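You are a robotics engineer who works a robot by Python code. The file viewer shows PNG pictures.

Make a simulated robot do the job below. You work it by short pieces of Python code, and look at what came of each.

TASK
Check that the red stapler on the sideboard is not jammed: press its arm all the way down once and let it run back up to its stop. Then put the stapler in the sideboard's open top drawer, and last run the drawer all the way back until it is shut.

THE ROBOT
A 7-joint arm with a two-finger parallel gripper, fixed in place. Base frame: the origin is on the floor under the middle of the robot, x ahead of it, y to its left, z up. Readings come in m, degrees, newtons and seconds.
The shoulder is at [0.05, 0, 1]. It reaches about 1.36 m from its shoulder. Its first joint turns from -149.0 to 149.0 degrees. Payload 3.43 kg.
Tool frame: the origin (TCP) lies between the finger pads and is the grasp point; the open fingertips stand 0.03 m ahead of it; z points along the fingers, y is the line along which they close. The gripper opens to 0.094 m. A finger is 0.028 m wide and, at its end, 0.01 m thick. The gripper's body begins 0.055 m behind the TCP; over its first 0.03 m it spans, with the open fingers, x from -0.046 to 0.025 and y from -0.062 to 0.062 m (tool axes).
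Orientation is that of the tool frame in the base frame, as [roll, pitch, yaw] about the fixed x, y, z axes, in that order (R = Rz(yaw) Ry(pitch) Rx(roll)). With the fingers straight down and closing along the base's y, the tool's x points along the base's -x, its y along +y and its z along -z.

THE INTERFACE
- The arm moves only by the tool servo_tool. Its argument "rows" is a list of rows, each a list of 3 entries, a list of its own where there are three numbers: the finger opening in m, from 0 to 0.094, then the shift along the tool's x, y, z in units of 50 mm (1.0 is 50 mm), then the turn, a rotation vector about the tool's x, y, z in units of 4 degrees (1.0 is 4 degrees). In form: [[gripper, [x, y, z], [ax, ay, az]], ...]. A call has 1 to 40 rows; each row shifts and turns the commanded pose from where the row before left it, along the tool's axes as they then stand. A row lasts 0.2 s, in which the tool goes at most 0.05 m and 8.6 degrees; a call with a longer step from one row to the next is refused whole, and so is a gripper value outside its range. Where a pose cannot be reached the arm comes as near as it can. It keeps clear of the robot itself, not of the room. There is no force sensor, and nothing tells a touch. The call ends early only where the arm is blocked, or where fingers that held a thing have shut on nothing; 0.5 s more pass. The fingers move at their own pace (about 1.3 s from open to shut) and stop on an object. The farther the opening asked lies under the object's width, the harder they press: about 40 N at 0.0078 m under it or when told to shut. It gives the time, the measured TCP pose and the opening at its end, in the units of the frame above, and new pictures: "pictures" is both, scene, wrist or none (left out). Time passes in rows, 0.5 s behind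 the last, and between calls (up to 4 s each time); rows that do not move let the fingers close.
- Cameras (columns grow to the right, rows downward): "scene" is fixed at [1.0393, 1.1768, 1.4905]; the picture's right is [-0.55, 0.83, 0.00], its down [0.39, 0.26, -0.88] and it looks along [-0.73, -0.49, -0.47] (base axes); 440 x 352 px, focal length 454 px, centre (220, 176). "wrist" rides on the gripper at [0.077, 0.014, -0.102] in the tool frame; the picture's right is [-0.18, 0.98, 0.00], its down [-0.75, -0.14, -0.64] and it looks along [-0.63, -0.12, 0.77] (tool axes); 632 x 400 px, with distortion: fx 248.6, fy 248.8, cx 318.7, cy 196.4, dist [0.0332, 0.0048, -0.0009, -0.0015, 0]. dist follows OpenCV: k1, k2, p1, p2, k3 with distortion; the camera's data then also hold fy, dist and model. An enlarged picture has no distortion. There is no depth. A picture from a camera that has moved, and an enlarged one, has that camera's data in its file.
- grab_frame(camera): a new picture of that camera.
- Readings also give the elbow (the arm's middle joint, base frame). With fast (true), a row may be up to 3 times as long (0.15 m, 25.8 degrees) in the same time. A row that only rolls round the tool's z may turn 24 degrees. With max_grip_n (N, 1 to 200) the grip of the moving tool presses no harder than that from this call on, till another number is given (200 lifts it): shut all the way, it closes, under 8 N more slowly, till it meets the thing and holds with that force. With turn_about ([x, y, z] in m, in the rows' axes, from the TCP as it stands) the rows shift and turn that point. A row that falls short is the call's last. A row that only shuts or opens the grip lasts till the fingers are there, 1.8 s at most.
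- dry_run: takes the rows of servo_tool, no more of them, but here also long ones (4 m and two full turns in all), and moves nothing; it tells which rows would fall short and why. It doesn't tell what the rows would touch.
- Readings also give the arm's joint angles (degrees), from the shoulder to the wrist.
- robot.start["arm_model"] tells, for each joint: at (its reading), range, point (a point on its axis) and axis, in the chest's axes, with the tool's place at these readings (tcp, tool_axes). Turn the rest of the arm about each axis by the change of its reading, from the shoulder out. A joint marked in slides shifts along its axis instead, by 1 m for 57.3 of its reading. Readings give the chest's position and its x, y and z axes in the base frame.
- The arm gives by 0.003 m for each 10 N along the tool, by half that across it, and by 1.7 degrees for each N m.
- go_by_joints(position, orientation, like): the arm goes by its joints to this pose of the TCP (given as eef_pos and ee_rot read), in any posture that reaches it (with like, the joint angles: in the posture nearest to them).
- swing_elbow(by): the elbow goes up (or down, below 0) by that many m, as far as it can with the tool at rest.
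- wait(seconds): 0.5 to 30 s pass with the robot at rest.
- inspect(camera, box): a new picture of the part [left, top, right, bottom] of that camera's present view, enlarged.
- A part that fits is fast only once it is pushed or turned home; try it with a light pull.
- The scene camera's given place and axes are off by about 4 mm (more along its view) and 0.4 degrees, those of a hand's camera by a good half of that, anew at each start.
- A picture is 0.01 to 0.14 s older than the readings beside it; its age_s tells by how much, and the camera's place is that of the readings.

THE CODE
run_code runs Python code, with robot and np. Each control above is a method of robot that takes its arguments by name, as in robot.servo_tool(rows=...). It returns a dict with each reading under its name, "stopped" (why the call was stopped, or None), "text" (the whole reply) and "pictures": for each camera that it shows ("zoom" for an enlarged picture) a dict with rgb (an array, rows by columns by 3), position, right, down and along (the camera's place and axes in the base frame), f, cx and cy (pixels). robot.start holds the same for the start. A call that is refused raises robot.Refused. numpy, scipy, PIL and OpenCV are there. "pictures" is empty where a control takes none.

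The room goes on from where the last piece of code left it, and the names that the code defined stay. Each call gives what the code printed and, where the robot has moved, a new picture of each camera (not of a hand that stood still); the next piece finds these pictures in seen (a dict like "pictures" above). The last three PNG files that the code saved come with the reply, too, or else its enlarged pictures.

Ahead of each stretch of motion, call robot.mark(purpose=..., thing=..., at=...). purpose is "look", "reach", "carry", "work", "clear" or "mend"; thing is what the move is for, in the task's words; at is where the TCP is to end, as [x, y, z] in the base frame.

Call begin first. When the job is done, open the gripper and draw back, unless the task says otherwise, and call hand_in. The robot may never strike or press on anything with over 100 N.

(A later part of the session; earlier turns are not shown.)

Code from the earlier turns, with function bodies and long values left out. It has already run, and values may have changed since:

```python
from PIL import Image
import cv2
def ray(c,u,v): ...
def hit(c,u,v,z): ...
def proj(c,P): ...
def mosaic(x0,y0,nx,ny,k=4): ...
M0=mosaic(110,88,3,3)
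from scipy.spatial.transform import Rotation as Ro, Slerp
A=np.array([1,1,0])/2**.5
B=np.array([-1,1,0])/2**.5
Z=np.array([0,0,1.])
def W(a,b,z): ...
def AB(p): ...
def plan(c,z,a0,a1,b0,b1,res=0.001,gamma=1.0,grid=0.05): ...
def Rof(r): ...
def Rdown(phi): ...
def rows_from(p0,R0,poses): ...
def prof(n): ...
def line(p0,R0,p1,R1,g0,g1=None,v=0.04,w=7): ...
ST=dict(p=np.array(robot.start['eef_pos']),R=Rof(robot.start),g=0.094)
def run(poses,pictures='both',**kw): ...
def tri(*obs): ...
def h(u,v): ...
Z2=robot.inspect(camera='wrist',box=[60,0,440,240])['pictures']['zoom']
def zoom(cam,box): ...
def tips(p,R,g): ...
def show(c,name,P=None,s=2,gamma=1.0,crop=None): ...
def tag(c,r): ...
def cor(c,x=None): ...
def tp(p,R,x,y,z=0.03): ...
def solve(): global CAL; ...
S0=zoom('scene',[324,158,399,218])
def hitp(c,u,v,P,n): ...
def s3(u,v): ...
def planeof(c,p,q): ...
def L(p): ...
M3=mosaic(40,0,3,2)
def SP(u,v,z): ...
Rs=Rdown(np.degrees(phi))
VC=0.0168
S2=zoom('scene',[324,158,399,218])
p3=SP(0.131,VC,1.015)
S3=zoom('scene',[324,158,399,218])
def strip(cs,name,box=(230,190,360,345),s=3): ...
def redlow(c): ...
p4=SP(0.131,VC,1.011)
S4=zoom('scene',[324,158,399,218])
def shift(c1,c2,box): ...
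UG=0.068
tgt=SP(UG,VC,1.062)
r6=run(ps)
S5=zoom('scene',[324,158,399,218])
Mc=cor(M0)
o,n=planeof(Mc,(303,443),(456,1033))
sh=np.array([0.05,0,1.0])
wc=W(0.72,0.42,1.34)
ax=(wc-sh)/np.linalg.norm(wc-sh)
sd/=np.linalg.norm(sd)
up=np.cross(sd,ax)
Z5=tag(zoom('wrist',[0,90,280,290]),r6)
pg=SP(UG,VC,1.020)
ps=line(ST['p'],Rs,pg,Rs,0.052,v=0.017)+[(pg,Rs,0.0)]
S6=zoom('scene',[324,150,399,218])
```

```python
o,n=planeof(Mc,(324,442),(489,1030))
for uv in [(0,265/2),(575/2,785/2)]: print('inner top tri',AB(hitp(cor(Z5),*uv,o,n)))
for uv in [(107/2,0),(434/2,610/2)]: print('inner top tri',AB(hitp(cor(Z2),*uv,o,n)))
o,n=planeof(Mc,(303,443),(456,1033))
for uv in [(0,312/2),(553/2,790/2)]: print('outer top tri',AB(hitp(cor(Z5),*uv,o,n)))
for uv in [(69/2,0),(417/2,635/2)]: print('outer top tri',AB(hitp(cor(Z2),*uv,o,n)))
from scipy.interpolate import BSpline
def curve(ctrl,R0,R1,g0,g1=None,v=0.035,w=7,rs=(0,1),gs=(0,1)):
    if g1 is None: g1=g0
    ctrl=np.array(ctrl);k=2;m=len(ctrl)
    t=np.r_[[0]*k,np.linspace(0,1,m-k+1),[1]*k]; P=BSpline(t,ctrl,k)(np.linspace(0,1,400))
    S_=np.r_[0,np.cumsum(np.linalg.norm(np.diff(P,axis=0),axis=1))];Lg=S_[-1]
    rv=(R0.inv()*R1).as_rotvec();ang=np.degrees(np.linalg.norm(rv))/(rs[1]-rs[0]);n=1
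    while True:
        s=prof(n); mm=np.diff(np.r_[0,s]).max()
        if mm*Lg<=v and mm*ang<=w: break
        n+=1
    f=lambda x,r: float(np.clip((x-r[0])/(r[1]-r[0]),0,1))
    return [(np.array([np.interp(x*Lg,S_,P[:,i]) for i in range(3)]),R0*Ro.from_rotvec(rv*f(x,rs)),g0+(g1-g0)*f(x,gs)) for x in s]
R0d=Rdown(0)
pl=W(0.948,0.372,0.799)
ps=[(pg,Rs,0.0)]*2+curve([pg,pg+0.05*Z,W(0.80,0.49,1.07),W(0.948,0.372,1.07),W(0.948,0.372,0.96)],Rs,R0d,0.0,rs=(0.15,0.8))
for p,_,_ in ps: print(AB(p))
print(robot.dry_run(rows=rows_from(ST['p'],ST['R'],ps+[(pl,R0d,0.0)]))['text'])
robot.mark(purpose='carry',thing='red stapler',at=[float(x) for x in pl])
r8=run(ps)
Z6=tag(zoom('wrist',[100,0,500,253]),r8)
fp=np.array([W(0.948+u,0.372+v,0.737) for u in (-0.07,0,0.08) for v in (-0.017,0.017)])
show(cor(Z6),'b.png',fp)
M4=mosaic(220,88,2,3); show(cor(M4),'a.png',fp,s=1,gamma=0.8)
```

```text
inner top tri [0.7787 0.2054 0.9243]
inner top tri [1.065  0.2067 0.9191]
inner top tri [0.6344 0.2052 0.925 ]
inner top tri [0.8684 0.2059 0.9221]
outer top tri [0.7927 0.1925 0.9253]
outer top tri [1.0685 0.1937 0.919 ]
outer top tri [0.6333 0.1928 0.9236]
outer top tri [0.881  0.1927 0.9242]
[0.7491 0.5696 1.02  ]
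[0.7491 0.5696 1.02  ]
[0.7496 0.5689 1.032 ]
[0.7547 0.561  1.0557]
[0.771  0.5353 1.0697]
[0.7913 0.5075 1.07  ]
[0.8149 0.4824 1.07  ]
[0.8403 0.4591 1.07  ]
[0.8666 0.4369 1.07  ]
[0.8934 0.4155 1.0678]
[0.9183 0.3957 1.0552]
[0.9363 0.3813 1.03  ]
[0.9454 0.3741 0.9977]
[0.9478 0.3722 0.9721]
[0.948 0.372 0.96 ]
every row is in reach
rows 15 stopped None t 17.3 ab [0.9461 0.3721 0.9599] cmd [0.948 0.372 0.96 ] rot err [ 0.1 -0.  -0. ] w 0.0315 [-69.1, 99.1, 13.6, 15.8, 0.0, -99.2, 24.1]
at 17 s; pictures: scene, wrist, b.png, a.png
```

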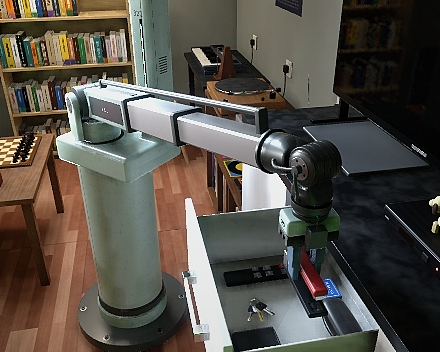

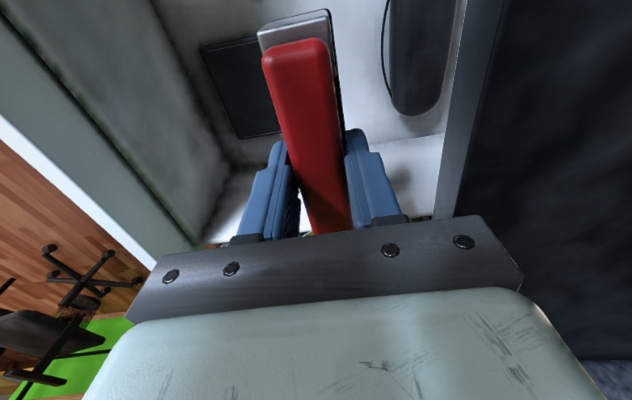

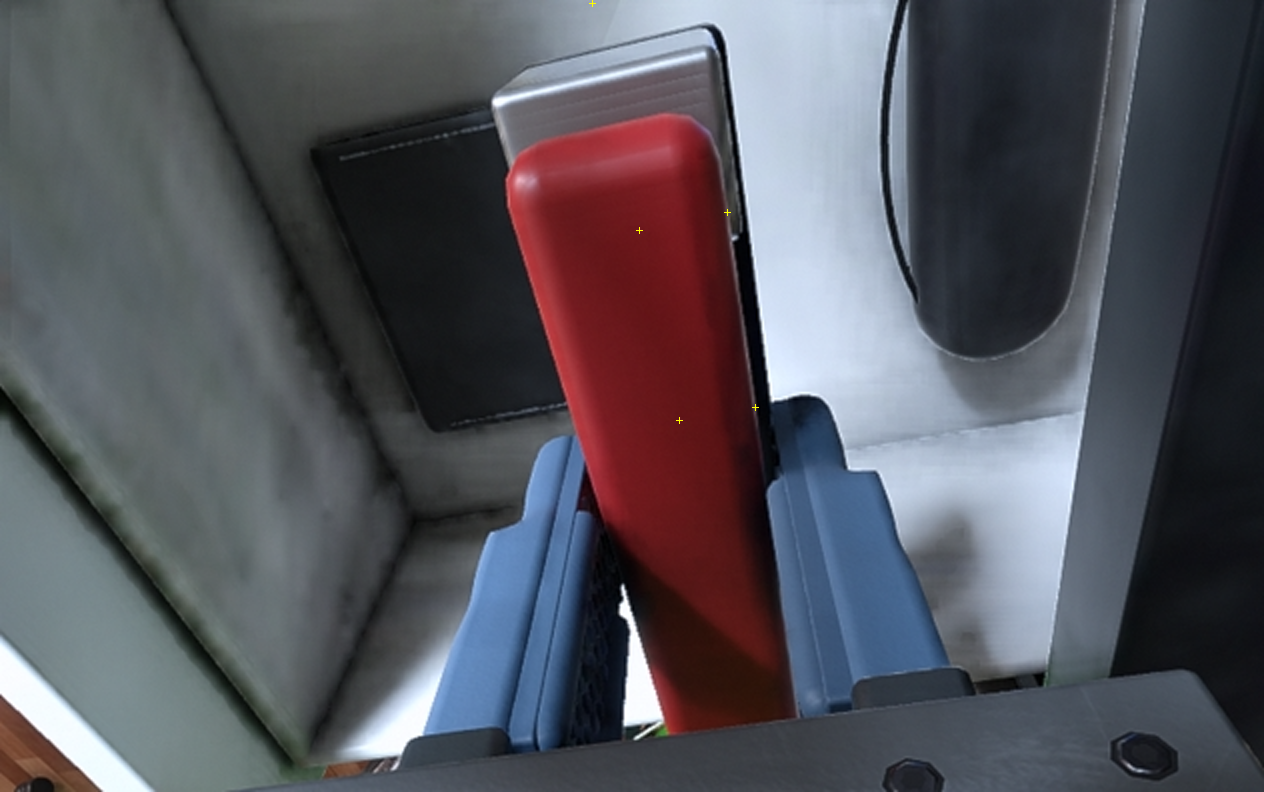

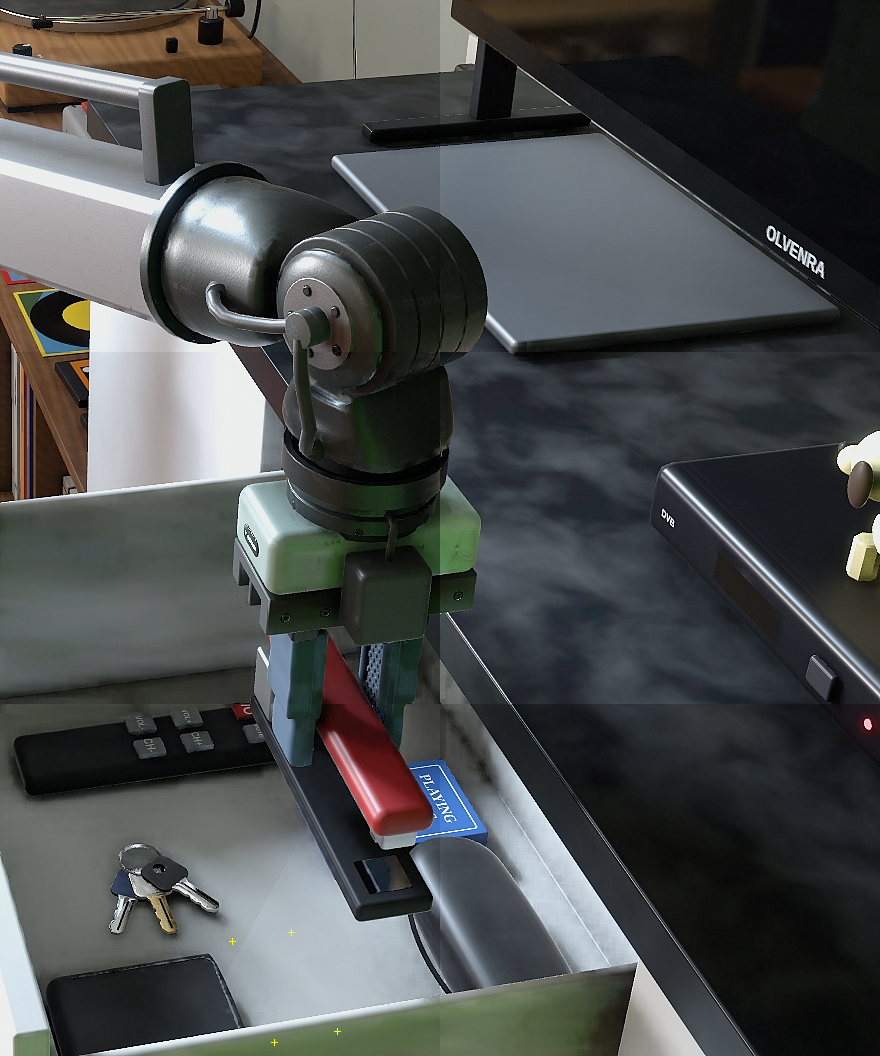

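```python
print('wall corner',AB(tri((cor(Z6),413/2,520/2),(cor(Z5),745/2,497/2))[0]))
pl=W(0.948,0.372,0.7975)
robot.mark(purpose='carry',thing='red stapler',at=[float(x) for x in pl])
ps=[(W(0.948,0.372,z),R0d,0.0) for z in (0.95,0.928,0.90,0.872,0.847,0.827,0.813,0.805,0.8005,0.7975)]
r9=run(ps)
M5=mosaic(220,176,2,2); show(cor(M5),'a.png',fp,s=1,gamma=0.7)
Z7=tag(zoom('wrist',[100,0,500,253]),r9); show(cor(Z7),'b.png',fp)
print(shift(Z6,Z7,(255,30,350,100)))
```

```text
wall corner [1.054  0.219  0.7398]
rows 10 stopped None t 19.7 ab [0.9457 0.3717 0.7983] cmd [0.948  0.372  0.7975] rot err [ 0.1 -0.  -0. ] w 0.0315 [-69.1, 89.9, 13.2, 15.3, 0.0, -89.9, 24.1]
(0.75, 0.5, 0.823)
at 20 s; pictures: scene, wrist, a.png, b.png
```

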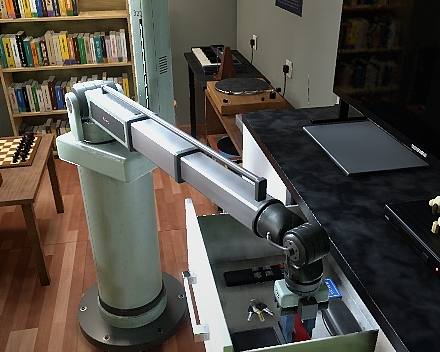

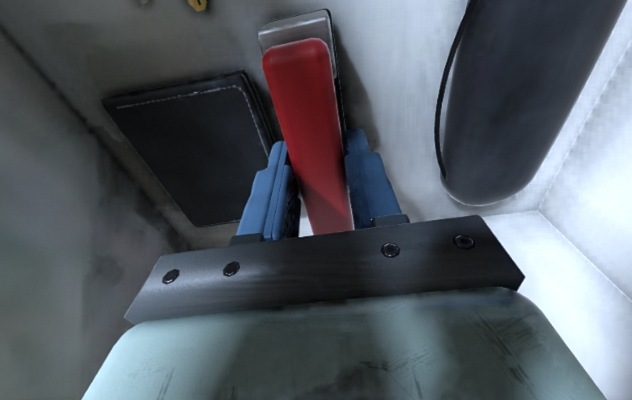

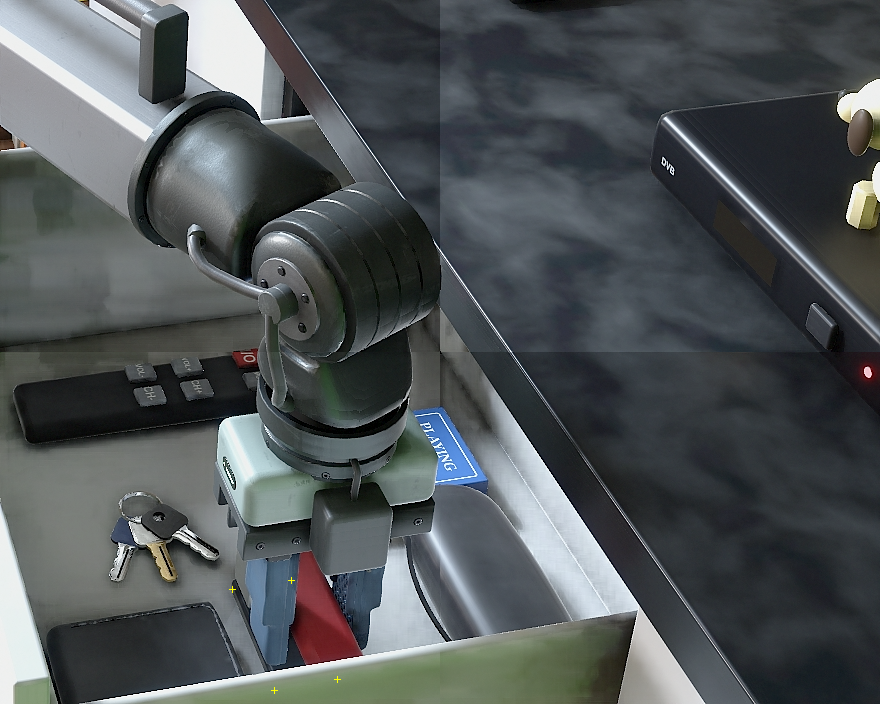

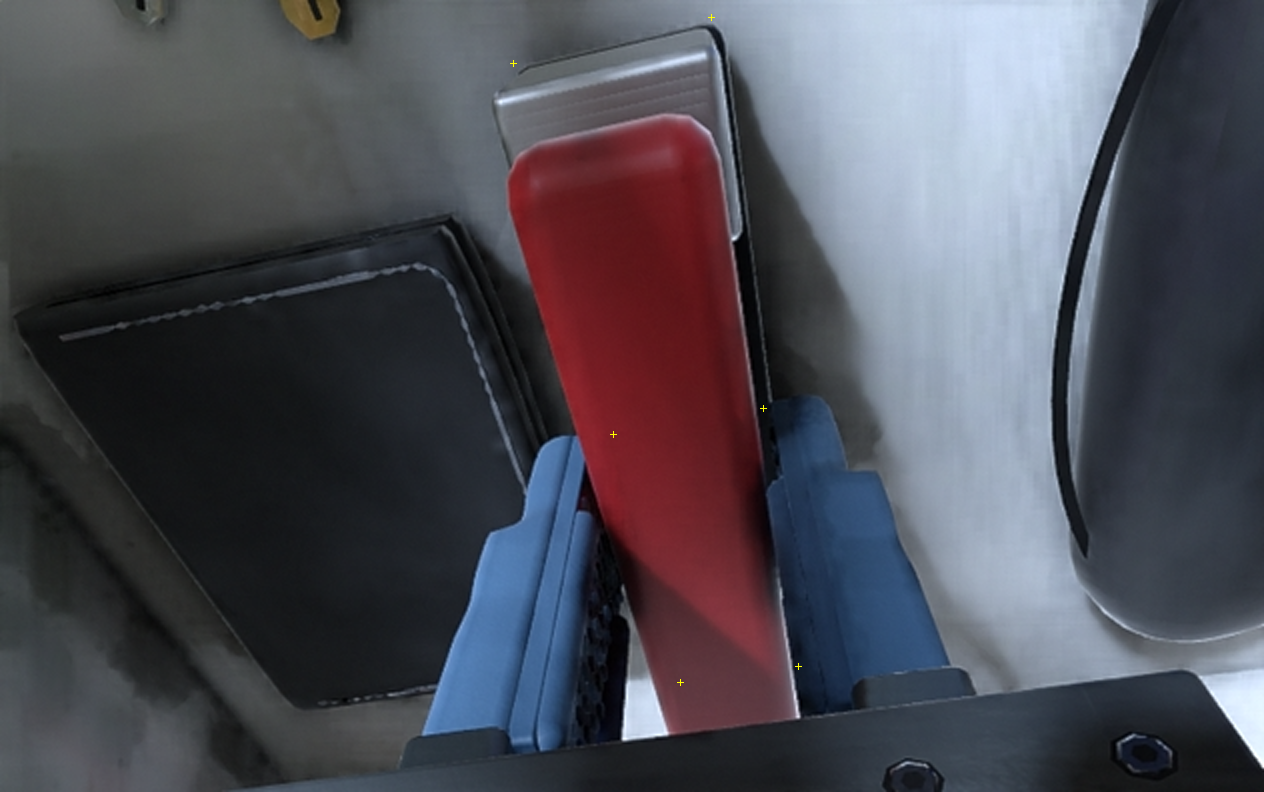

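```python
for p in [(340,729),(346,783),(384,943),(398,1008)]: print('post',AB(hitp(Mc,*p,W(0,0.193,0),B)))
Rp=Ro.from_rotvec(np.radians(55)*A)*R0d
print('tool z',AB(Rp.apply([0,0,1])))
pp=W(0.852,0.140,0.890)
ps=[(pl,R0d,0.052),(pl,R0d,0.052)]
c=curve([pl,W(0.948,0.372,0.88),W(0.945,0.365,1.015),W(0.86,0.11,1.015),W(0.852,0.115,0.90),pp],R0d,Rp,0.052,0.0,v=0.04,w=8,rs=(0.33,0.97),gs=(0.22,0.23))
ps+=c
# clearance of finger tips and body corners to the drawer front's top edge and the sideboard's edge
def dist_rect(q,b0,b1,z0,z1):
    a=AB(q); return np.hypot(max(b0-a[1],0,a[1]-b1),max(z0-a[2],0,a[2]-z1))
for p,R,g in c:
    Q=p+R.apply([[0,y,z] for y,z in [(-.036,.03),(0,.03),(.036,.03),(-.062,-.055),(.062,-.055),(-.062,-.1),(.062,-.1)]])
    print(AB(p),round(g,3),round(min(dist_rect(q,0.193,0.206,0.7,0.924) for q in Q),3),round(min(dist_rect(q,0.447,0.9,0.93,0.958) for q in Q),3))
print(robot.dry_run(rows=rows_from(ST['p'],ST['R'],ps+[(W(0.852,0.45,0.89),Rp,0.0)]))['text'])
```

```text
post [0.7452 0.193  0.8042]
post [0.7633 0.193  0.7792]
post [0.8937 0.193  0.7854]
post [0.9343 0.193  0.7827]
tool z [-0.      0.8192 -0.5736]
[0.948  0.372  0.8112] 0.052 0.104 0.023
[0.9479 0.3717 0.8406] 0.052 0.104 0.013
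[0.9476 0.371  0.8798] 0.052 0.104 0.014
[0.9471 0.3698 0.919 ] 0.052 0.113 0.022
[0.946  0.3671 0.958 ] 0.0 0.125 0.044
[0.9391 0.3469 0.9899] 0.0 0.112 0.063
[0.9278 0.3133 1.0062] 0.0 0.09 0.097
[0.9156 0.2767 1.0131] 0.0 0.067 0.133
[0.9032 0.2396 1.015 ] 0.0 0.051 0.168
[0.8907 0.2025 1.0137] 0.0 0.048 0.204
[0.878  0.1658 1.0083] 0.0 0.057 0.239
[0.8655 0.1316 0.9945] 0.0 0.064 0.271
[0.8565 0.1126 0.9631] 0.0 0.055 0.288
[0.8538 0.1167 0.9243] 0.0 0.032 0.284
[0.8522 0.129  0.8979] 0.0 0.019 0.274
[0.852 0.14  0.89 ] 0.0 0.008 0.263
every row is in reach
at 20 s; pictures: scene, wrist
```

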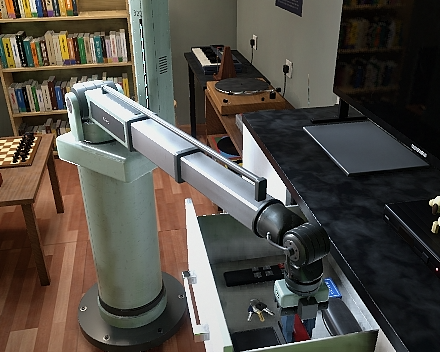

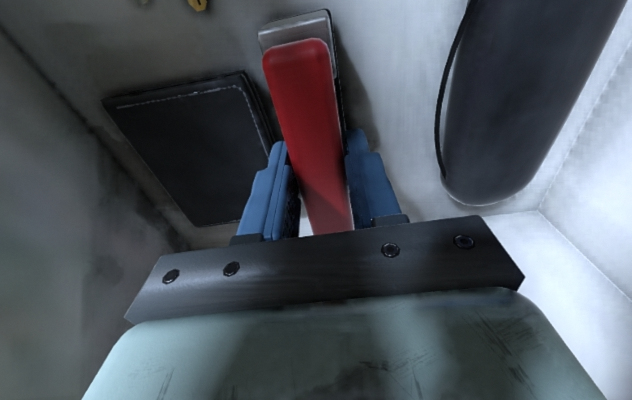

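```python
robot.mark(purpose='clear',thing='red stapler',at=[float(x) for x in c[4][0]])
r10=run(ps[:7],pictures='wrist')
Image.fromarray(r10['pictures']['wrist']['rgb']).save('c.png')
if r10['stopped'] is None:
    robot.mark(purpose='reach',thing="sideboard's top drawer",at=[float(x) for x in pp])
    r11=run(ps[7:])
    M6=mosaic(110,176,3,2); show(cor(M6),'a.png',fp,s=1,gamma=0.8)
```

```text
rows 7 stopped None t 22.8 ab [0.9466 0.3683 0.9593] cmd [0.946  0.3671 0.958 ] rot err [ 0.1    -0.1     0.0001] w 0.0275 [-68.9, 99.1, 13.6, 15.5, 0.0, -99.0, 23.9]
rows 11 stopped None t 25.6 ab [0.8503 0.1392 0.89  ] cmd [0.852 0.14  0.89 ] rot err [-0.2     0.0572  0.082 ] w 0.0002 [-45.7, 90.3, 8.1, 9.9, 55.1, -89.6, 0.8]
at 26 s; pictures: scene, wrist, c.png, a.png
```

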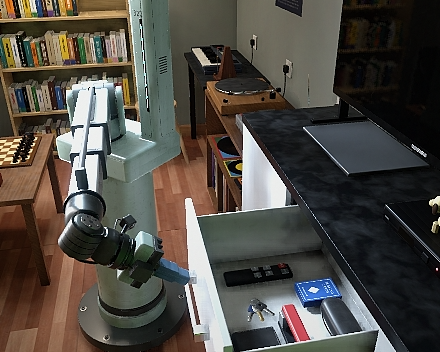

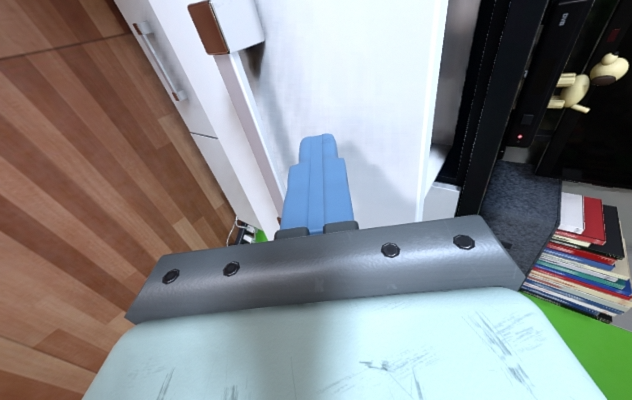

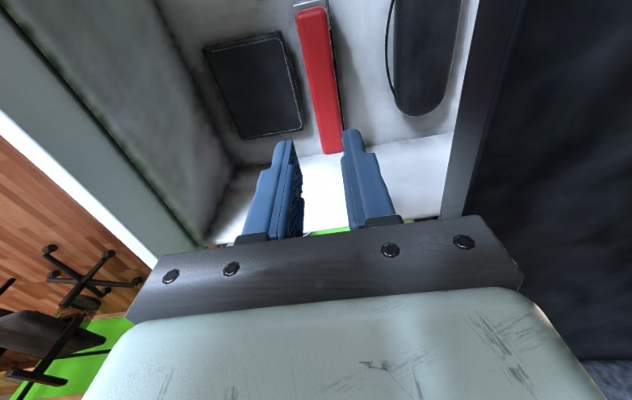

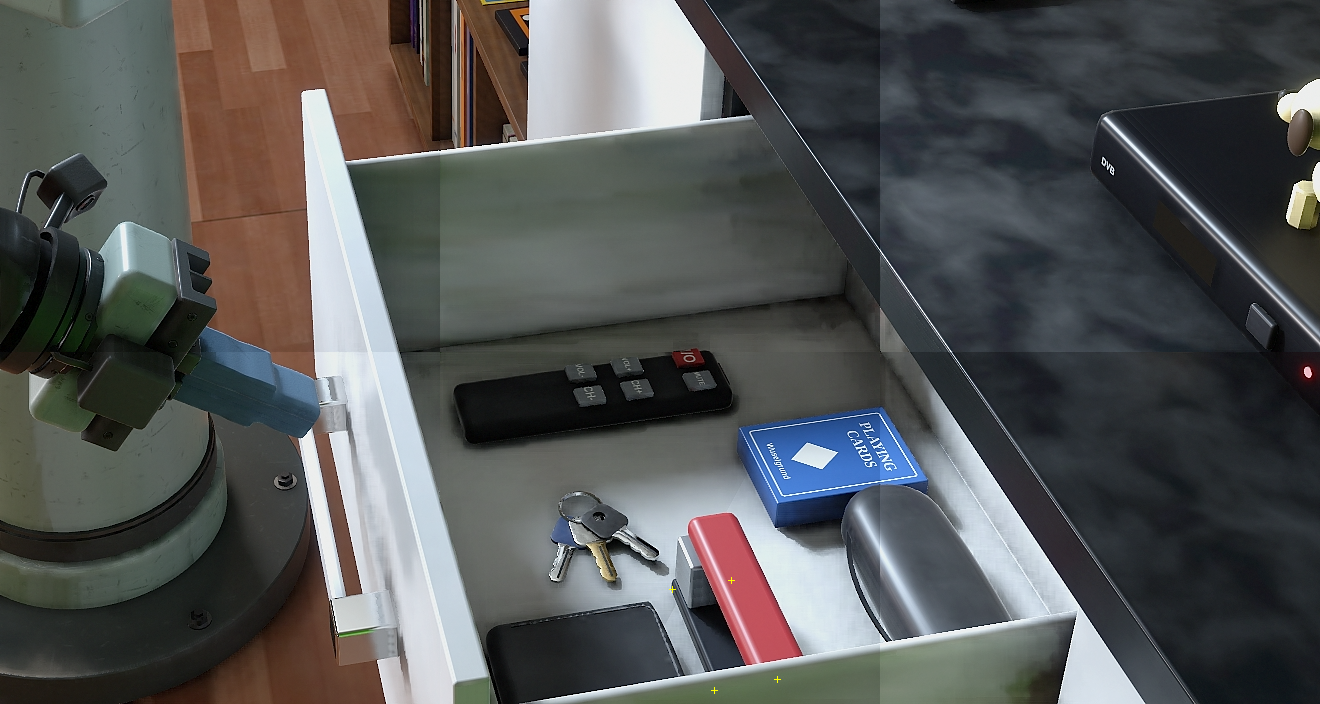

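```python
steps=[0.008,0.007,0.006,0.007,0.010,0.014]+[0.018]*10+[0.014,0.010,0.006,0.004]
bs=0.14+np.cumsum(steps); print(bs[-1])
robot.mark(purpose='work',thing="sideboard's top drawer",at=[float(x) for x in W(0.852,0.42,0.89)])
r12=run([(W(0.852,b,0.89),Rp,0.0) for b in bs])
M7=mosaic(220,88,2,3); show(M7,'a.png',s=1,gamma=0.8)
Z8=tag(zoom('wrist',[200,0,600,253]),r12); show(Z8,'b.png')
```

```text
0.40599999999999997
rows 20 stopped None t 30.1 ab [0.8499 0.4059 0.8914] cmd [0.852 0.406 0.89 ] rot err [0.1    0.0574 0.0819] w 0.0002 [-63.8, 90.3, 9.5, 11.2, 53.4, -74.9, 11.4]
at 30 s; pictures: scene, wrist, a.png, b.png
```

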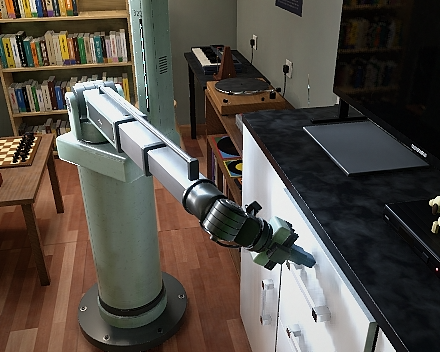

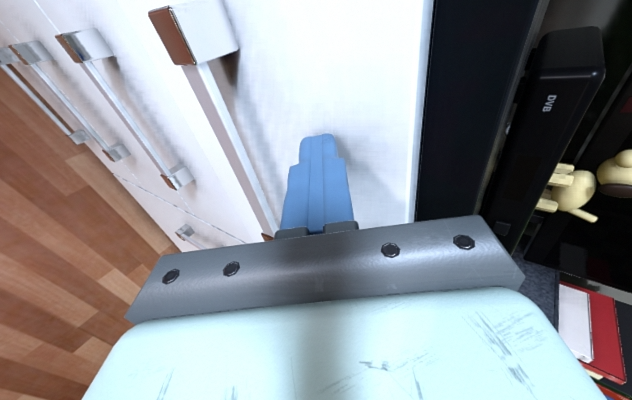

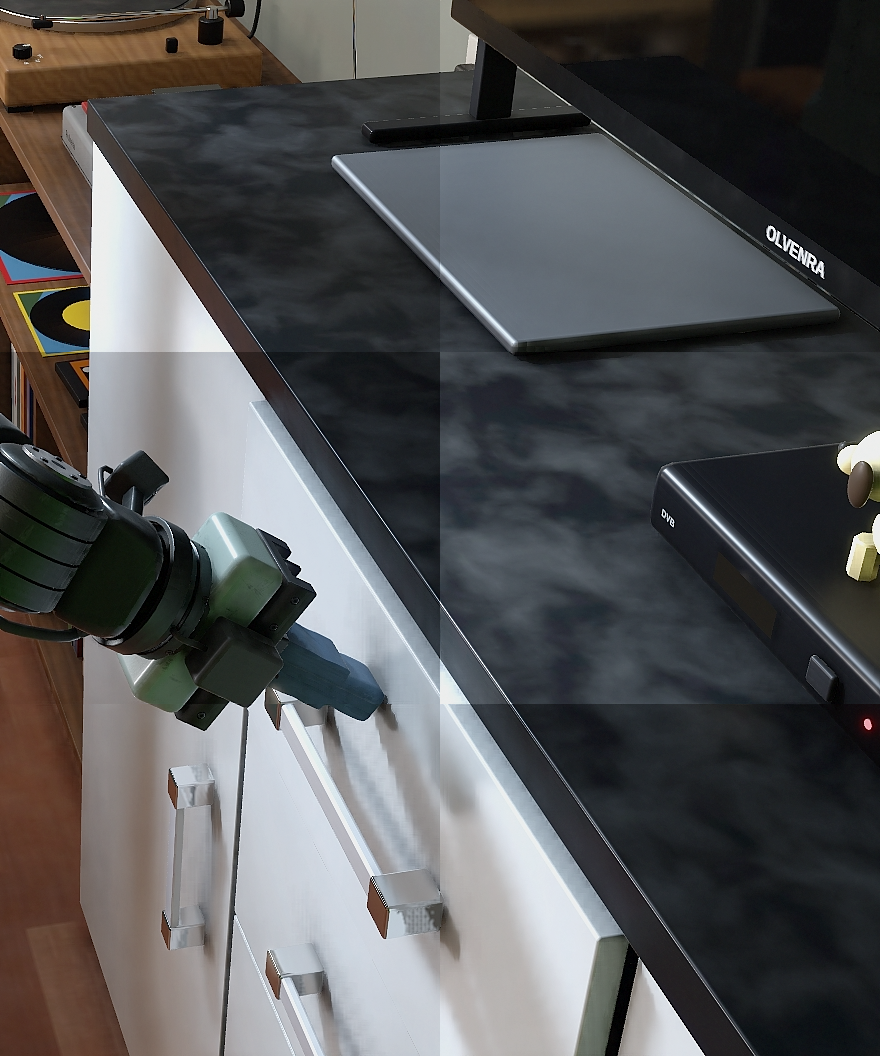

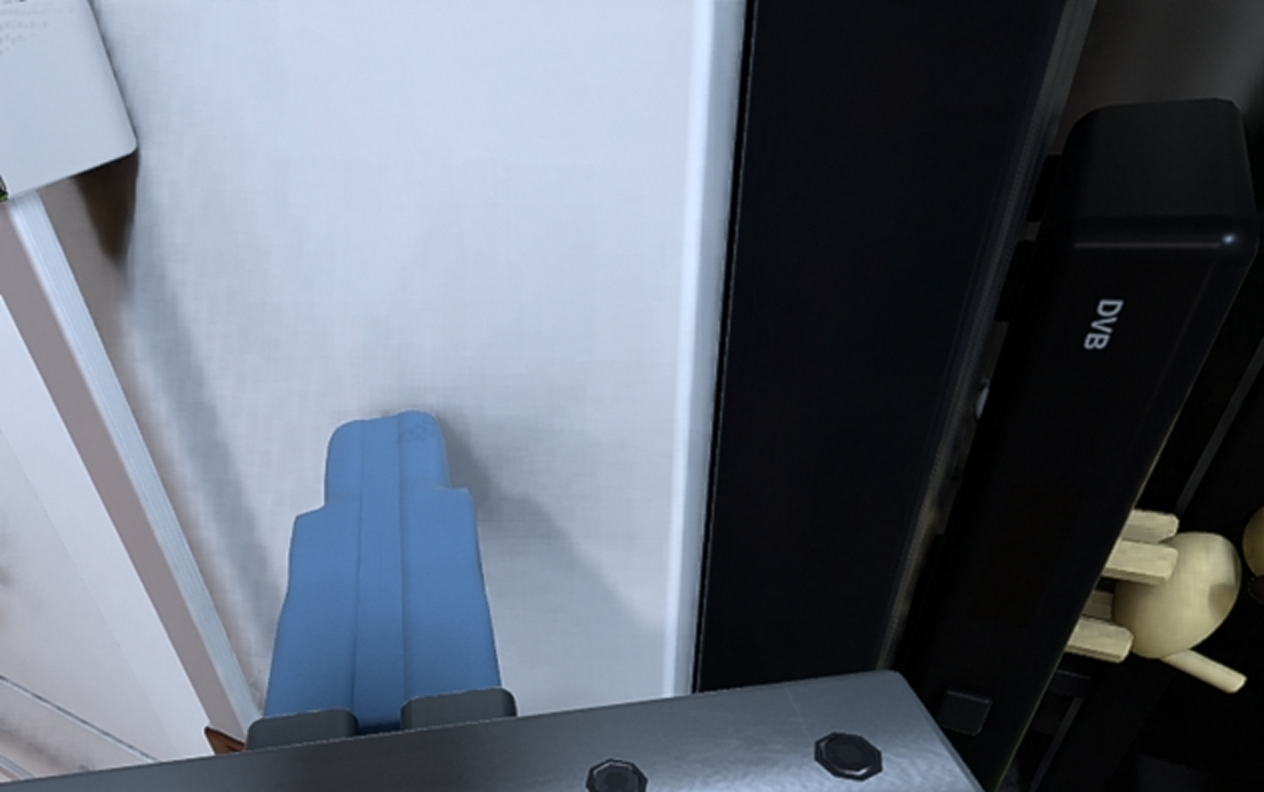

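```python
m=cor(M7)
c0=hit(Mc,456,1033,0.923); c1=hit(m,598,939,0.923); print(AB(c0),AB(c1))
n1=hitp(m,637,975,c1+0.004*A,A); n2=hitp(m,620,1050,c1+0.004*A,A); print(AB(n1),AB(n2))
gap=(n1-c1)@B; print('gap',gap)
assert 0.005<gap<0.025
be=0.406+gap+0.003
robot.mark(purpose='work',thing="sideboard's top drawer",at=[float(x) for x in W(0.852,be,0.89)])
r13=run([(W(0.852,0.406+(be-0.406)*t,0.89),Rp,0.0) for t in (0.2,0.45,0.7,0.88,1)])
M8=mosaic(220,176,2,2); show(M8,'a.png',s=1.5,gamma=1.0)
```

```text
[1.0763 0.193  0.923 ] [1.077  0.4381 0.923 ]
[1.081  0.457  0.9025] [1.081  0.4568 0.8579]
gap 0.01885155941238003
rows 5 stopped None t 31.3 ab [0.8507 0.4209 0.8898] cmd [0.852  0.4279 0.89  ] rot err [0.3    0.0576 0.0818] w 0.0002 [-64.8, 90.4, 9.7, 11.4, 52.9, -74.2, 12.1]
at 31 s; pictures: scene, wrist, a.png
```

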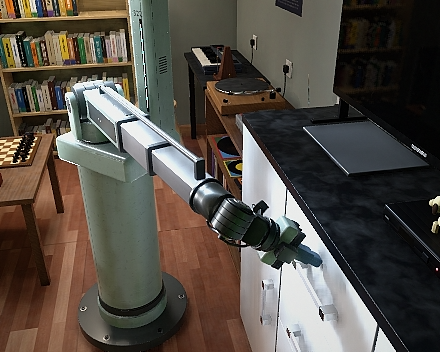

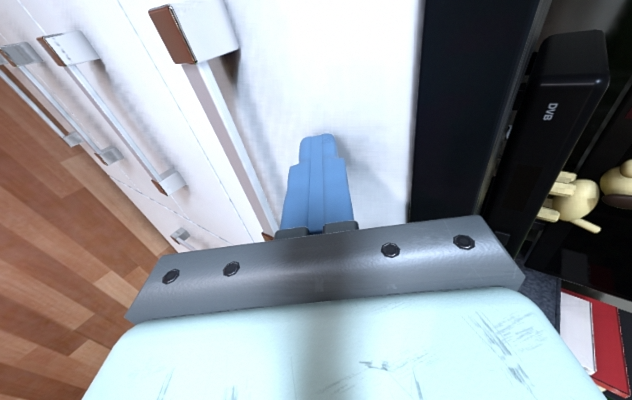

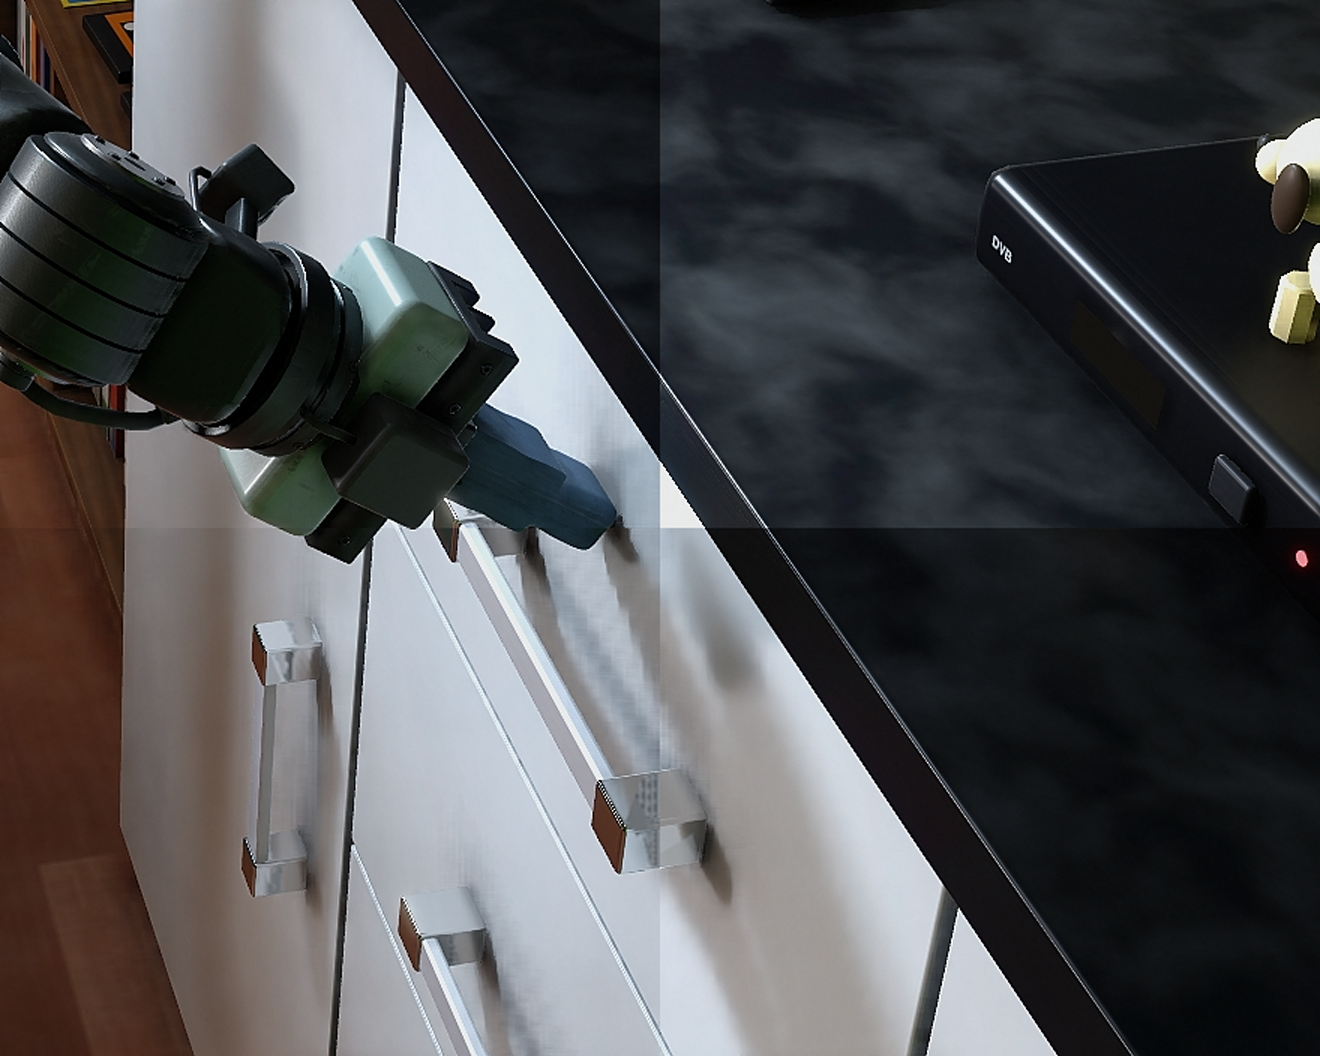

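```python
pe=W(0.852,0.27,0.98)
robot.mark(purpose='clear',thing="sideboard's top drawer",at=[float(x) for x in pe])
ps=[(W(0.852,b,z),Rp,g) for b,z,g in [(0.418,0.89,0),(0.400,0.895,0),(0.374,0.911,0.094),(0.344,0.931,0.094),(0.314,0.951,0.094),(0.286,0.969,0.094),(0.27,0.98,0.094)]]
r14=run(ps)
M9=mosaic(220,176,2,2); show(M9,'a.png',s=1.5)
print('handle shift',shift(M8,M9,(390,510,438,590)))
show(zoom('scene',[255,225,330,285]),'b.png',s=2)
```

```text
rows 7 stopped None t 33.2 ab [0.8532 0.269  0.9824] cmd [0.852 0.27  0.98 ] rot err [ 0.2     0.0818 -0.0575] w 0.0903 [-54.8, 96.7, 8.8, 10.4, 53.8, -86.0, 11.1]
handle shift (0.0, 0.0, 0.885)
at 33 s; pictures: scene, wrist, a.png, b.png
```

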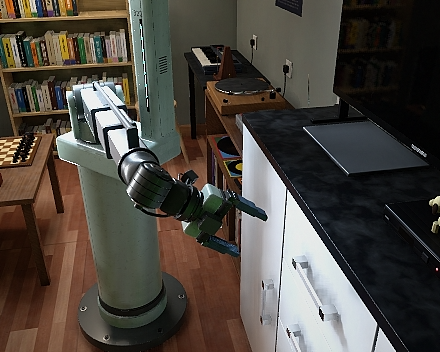

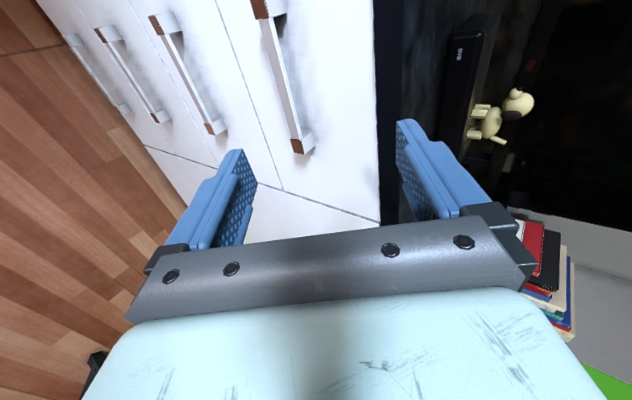

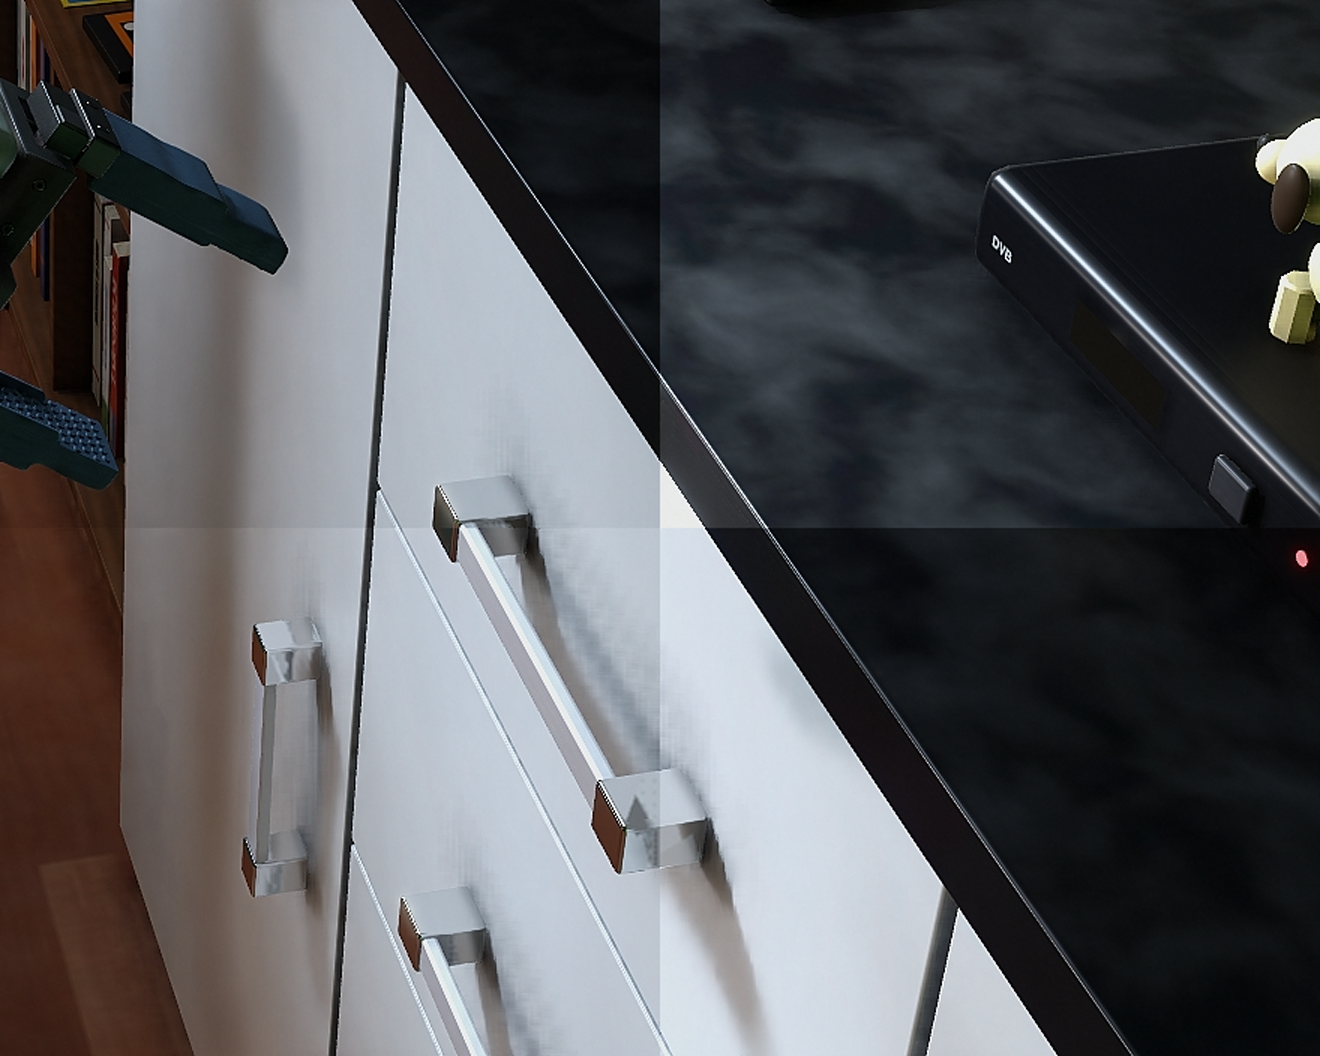

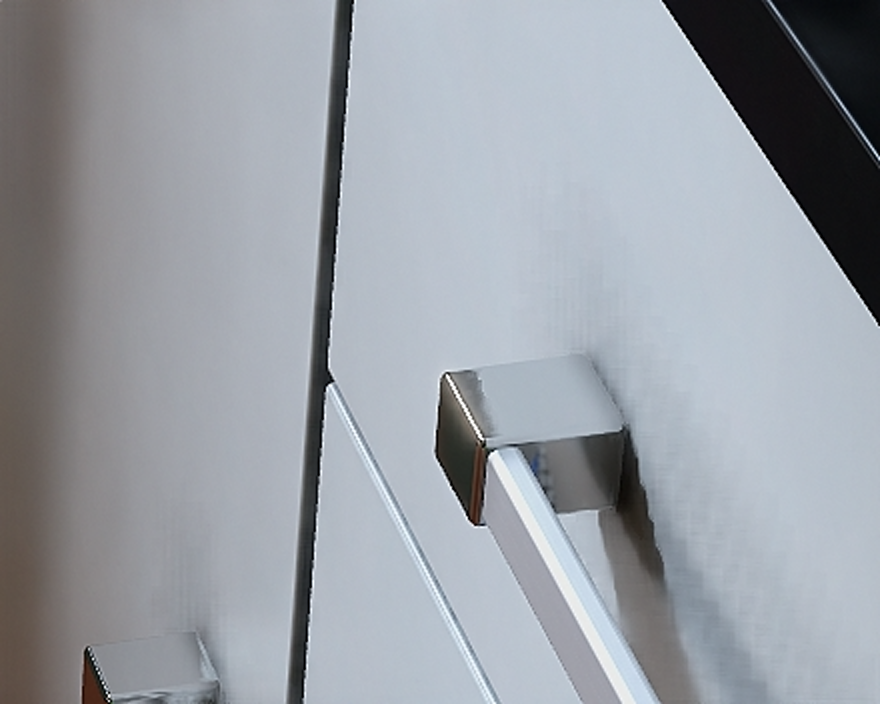

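Request:
hand_in()

```text
Handed in.
```

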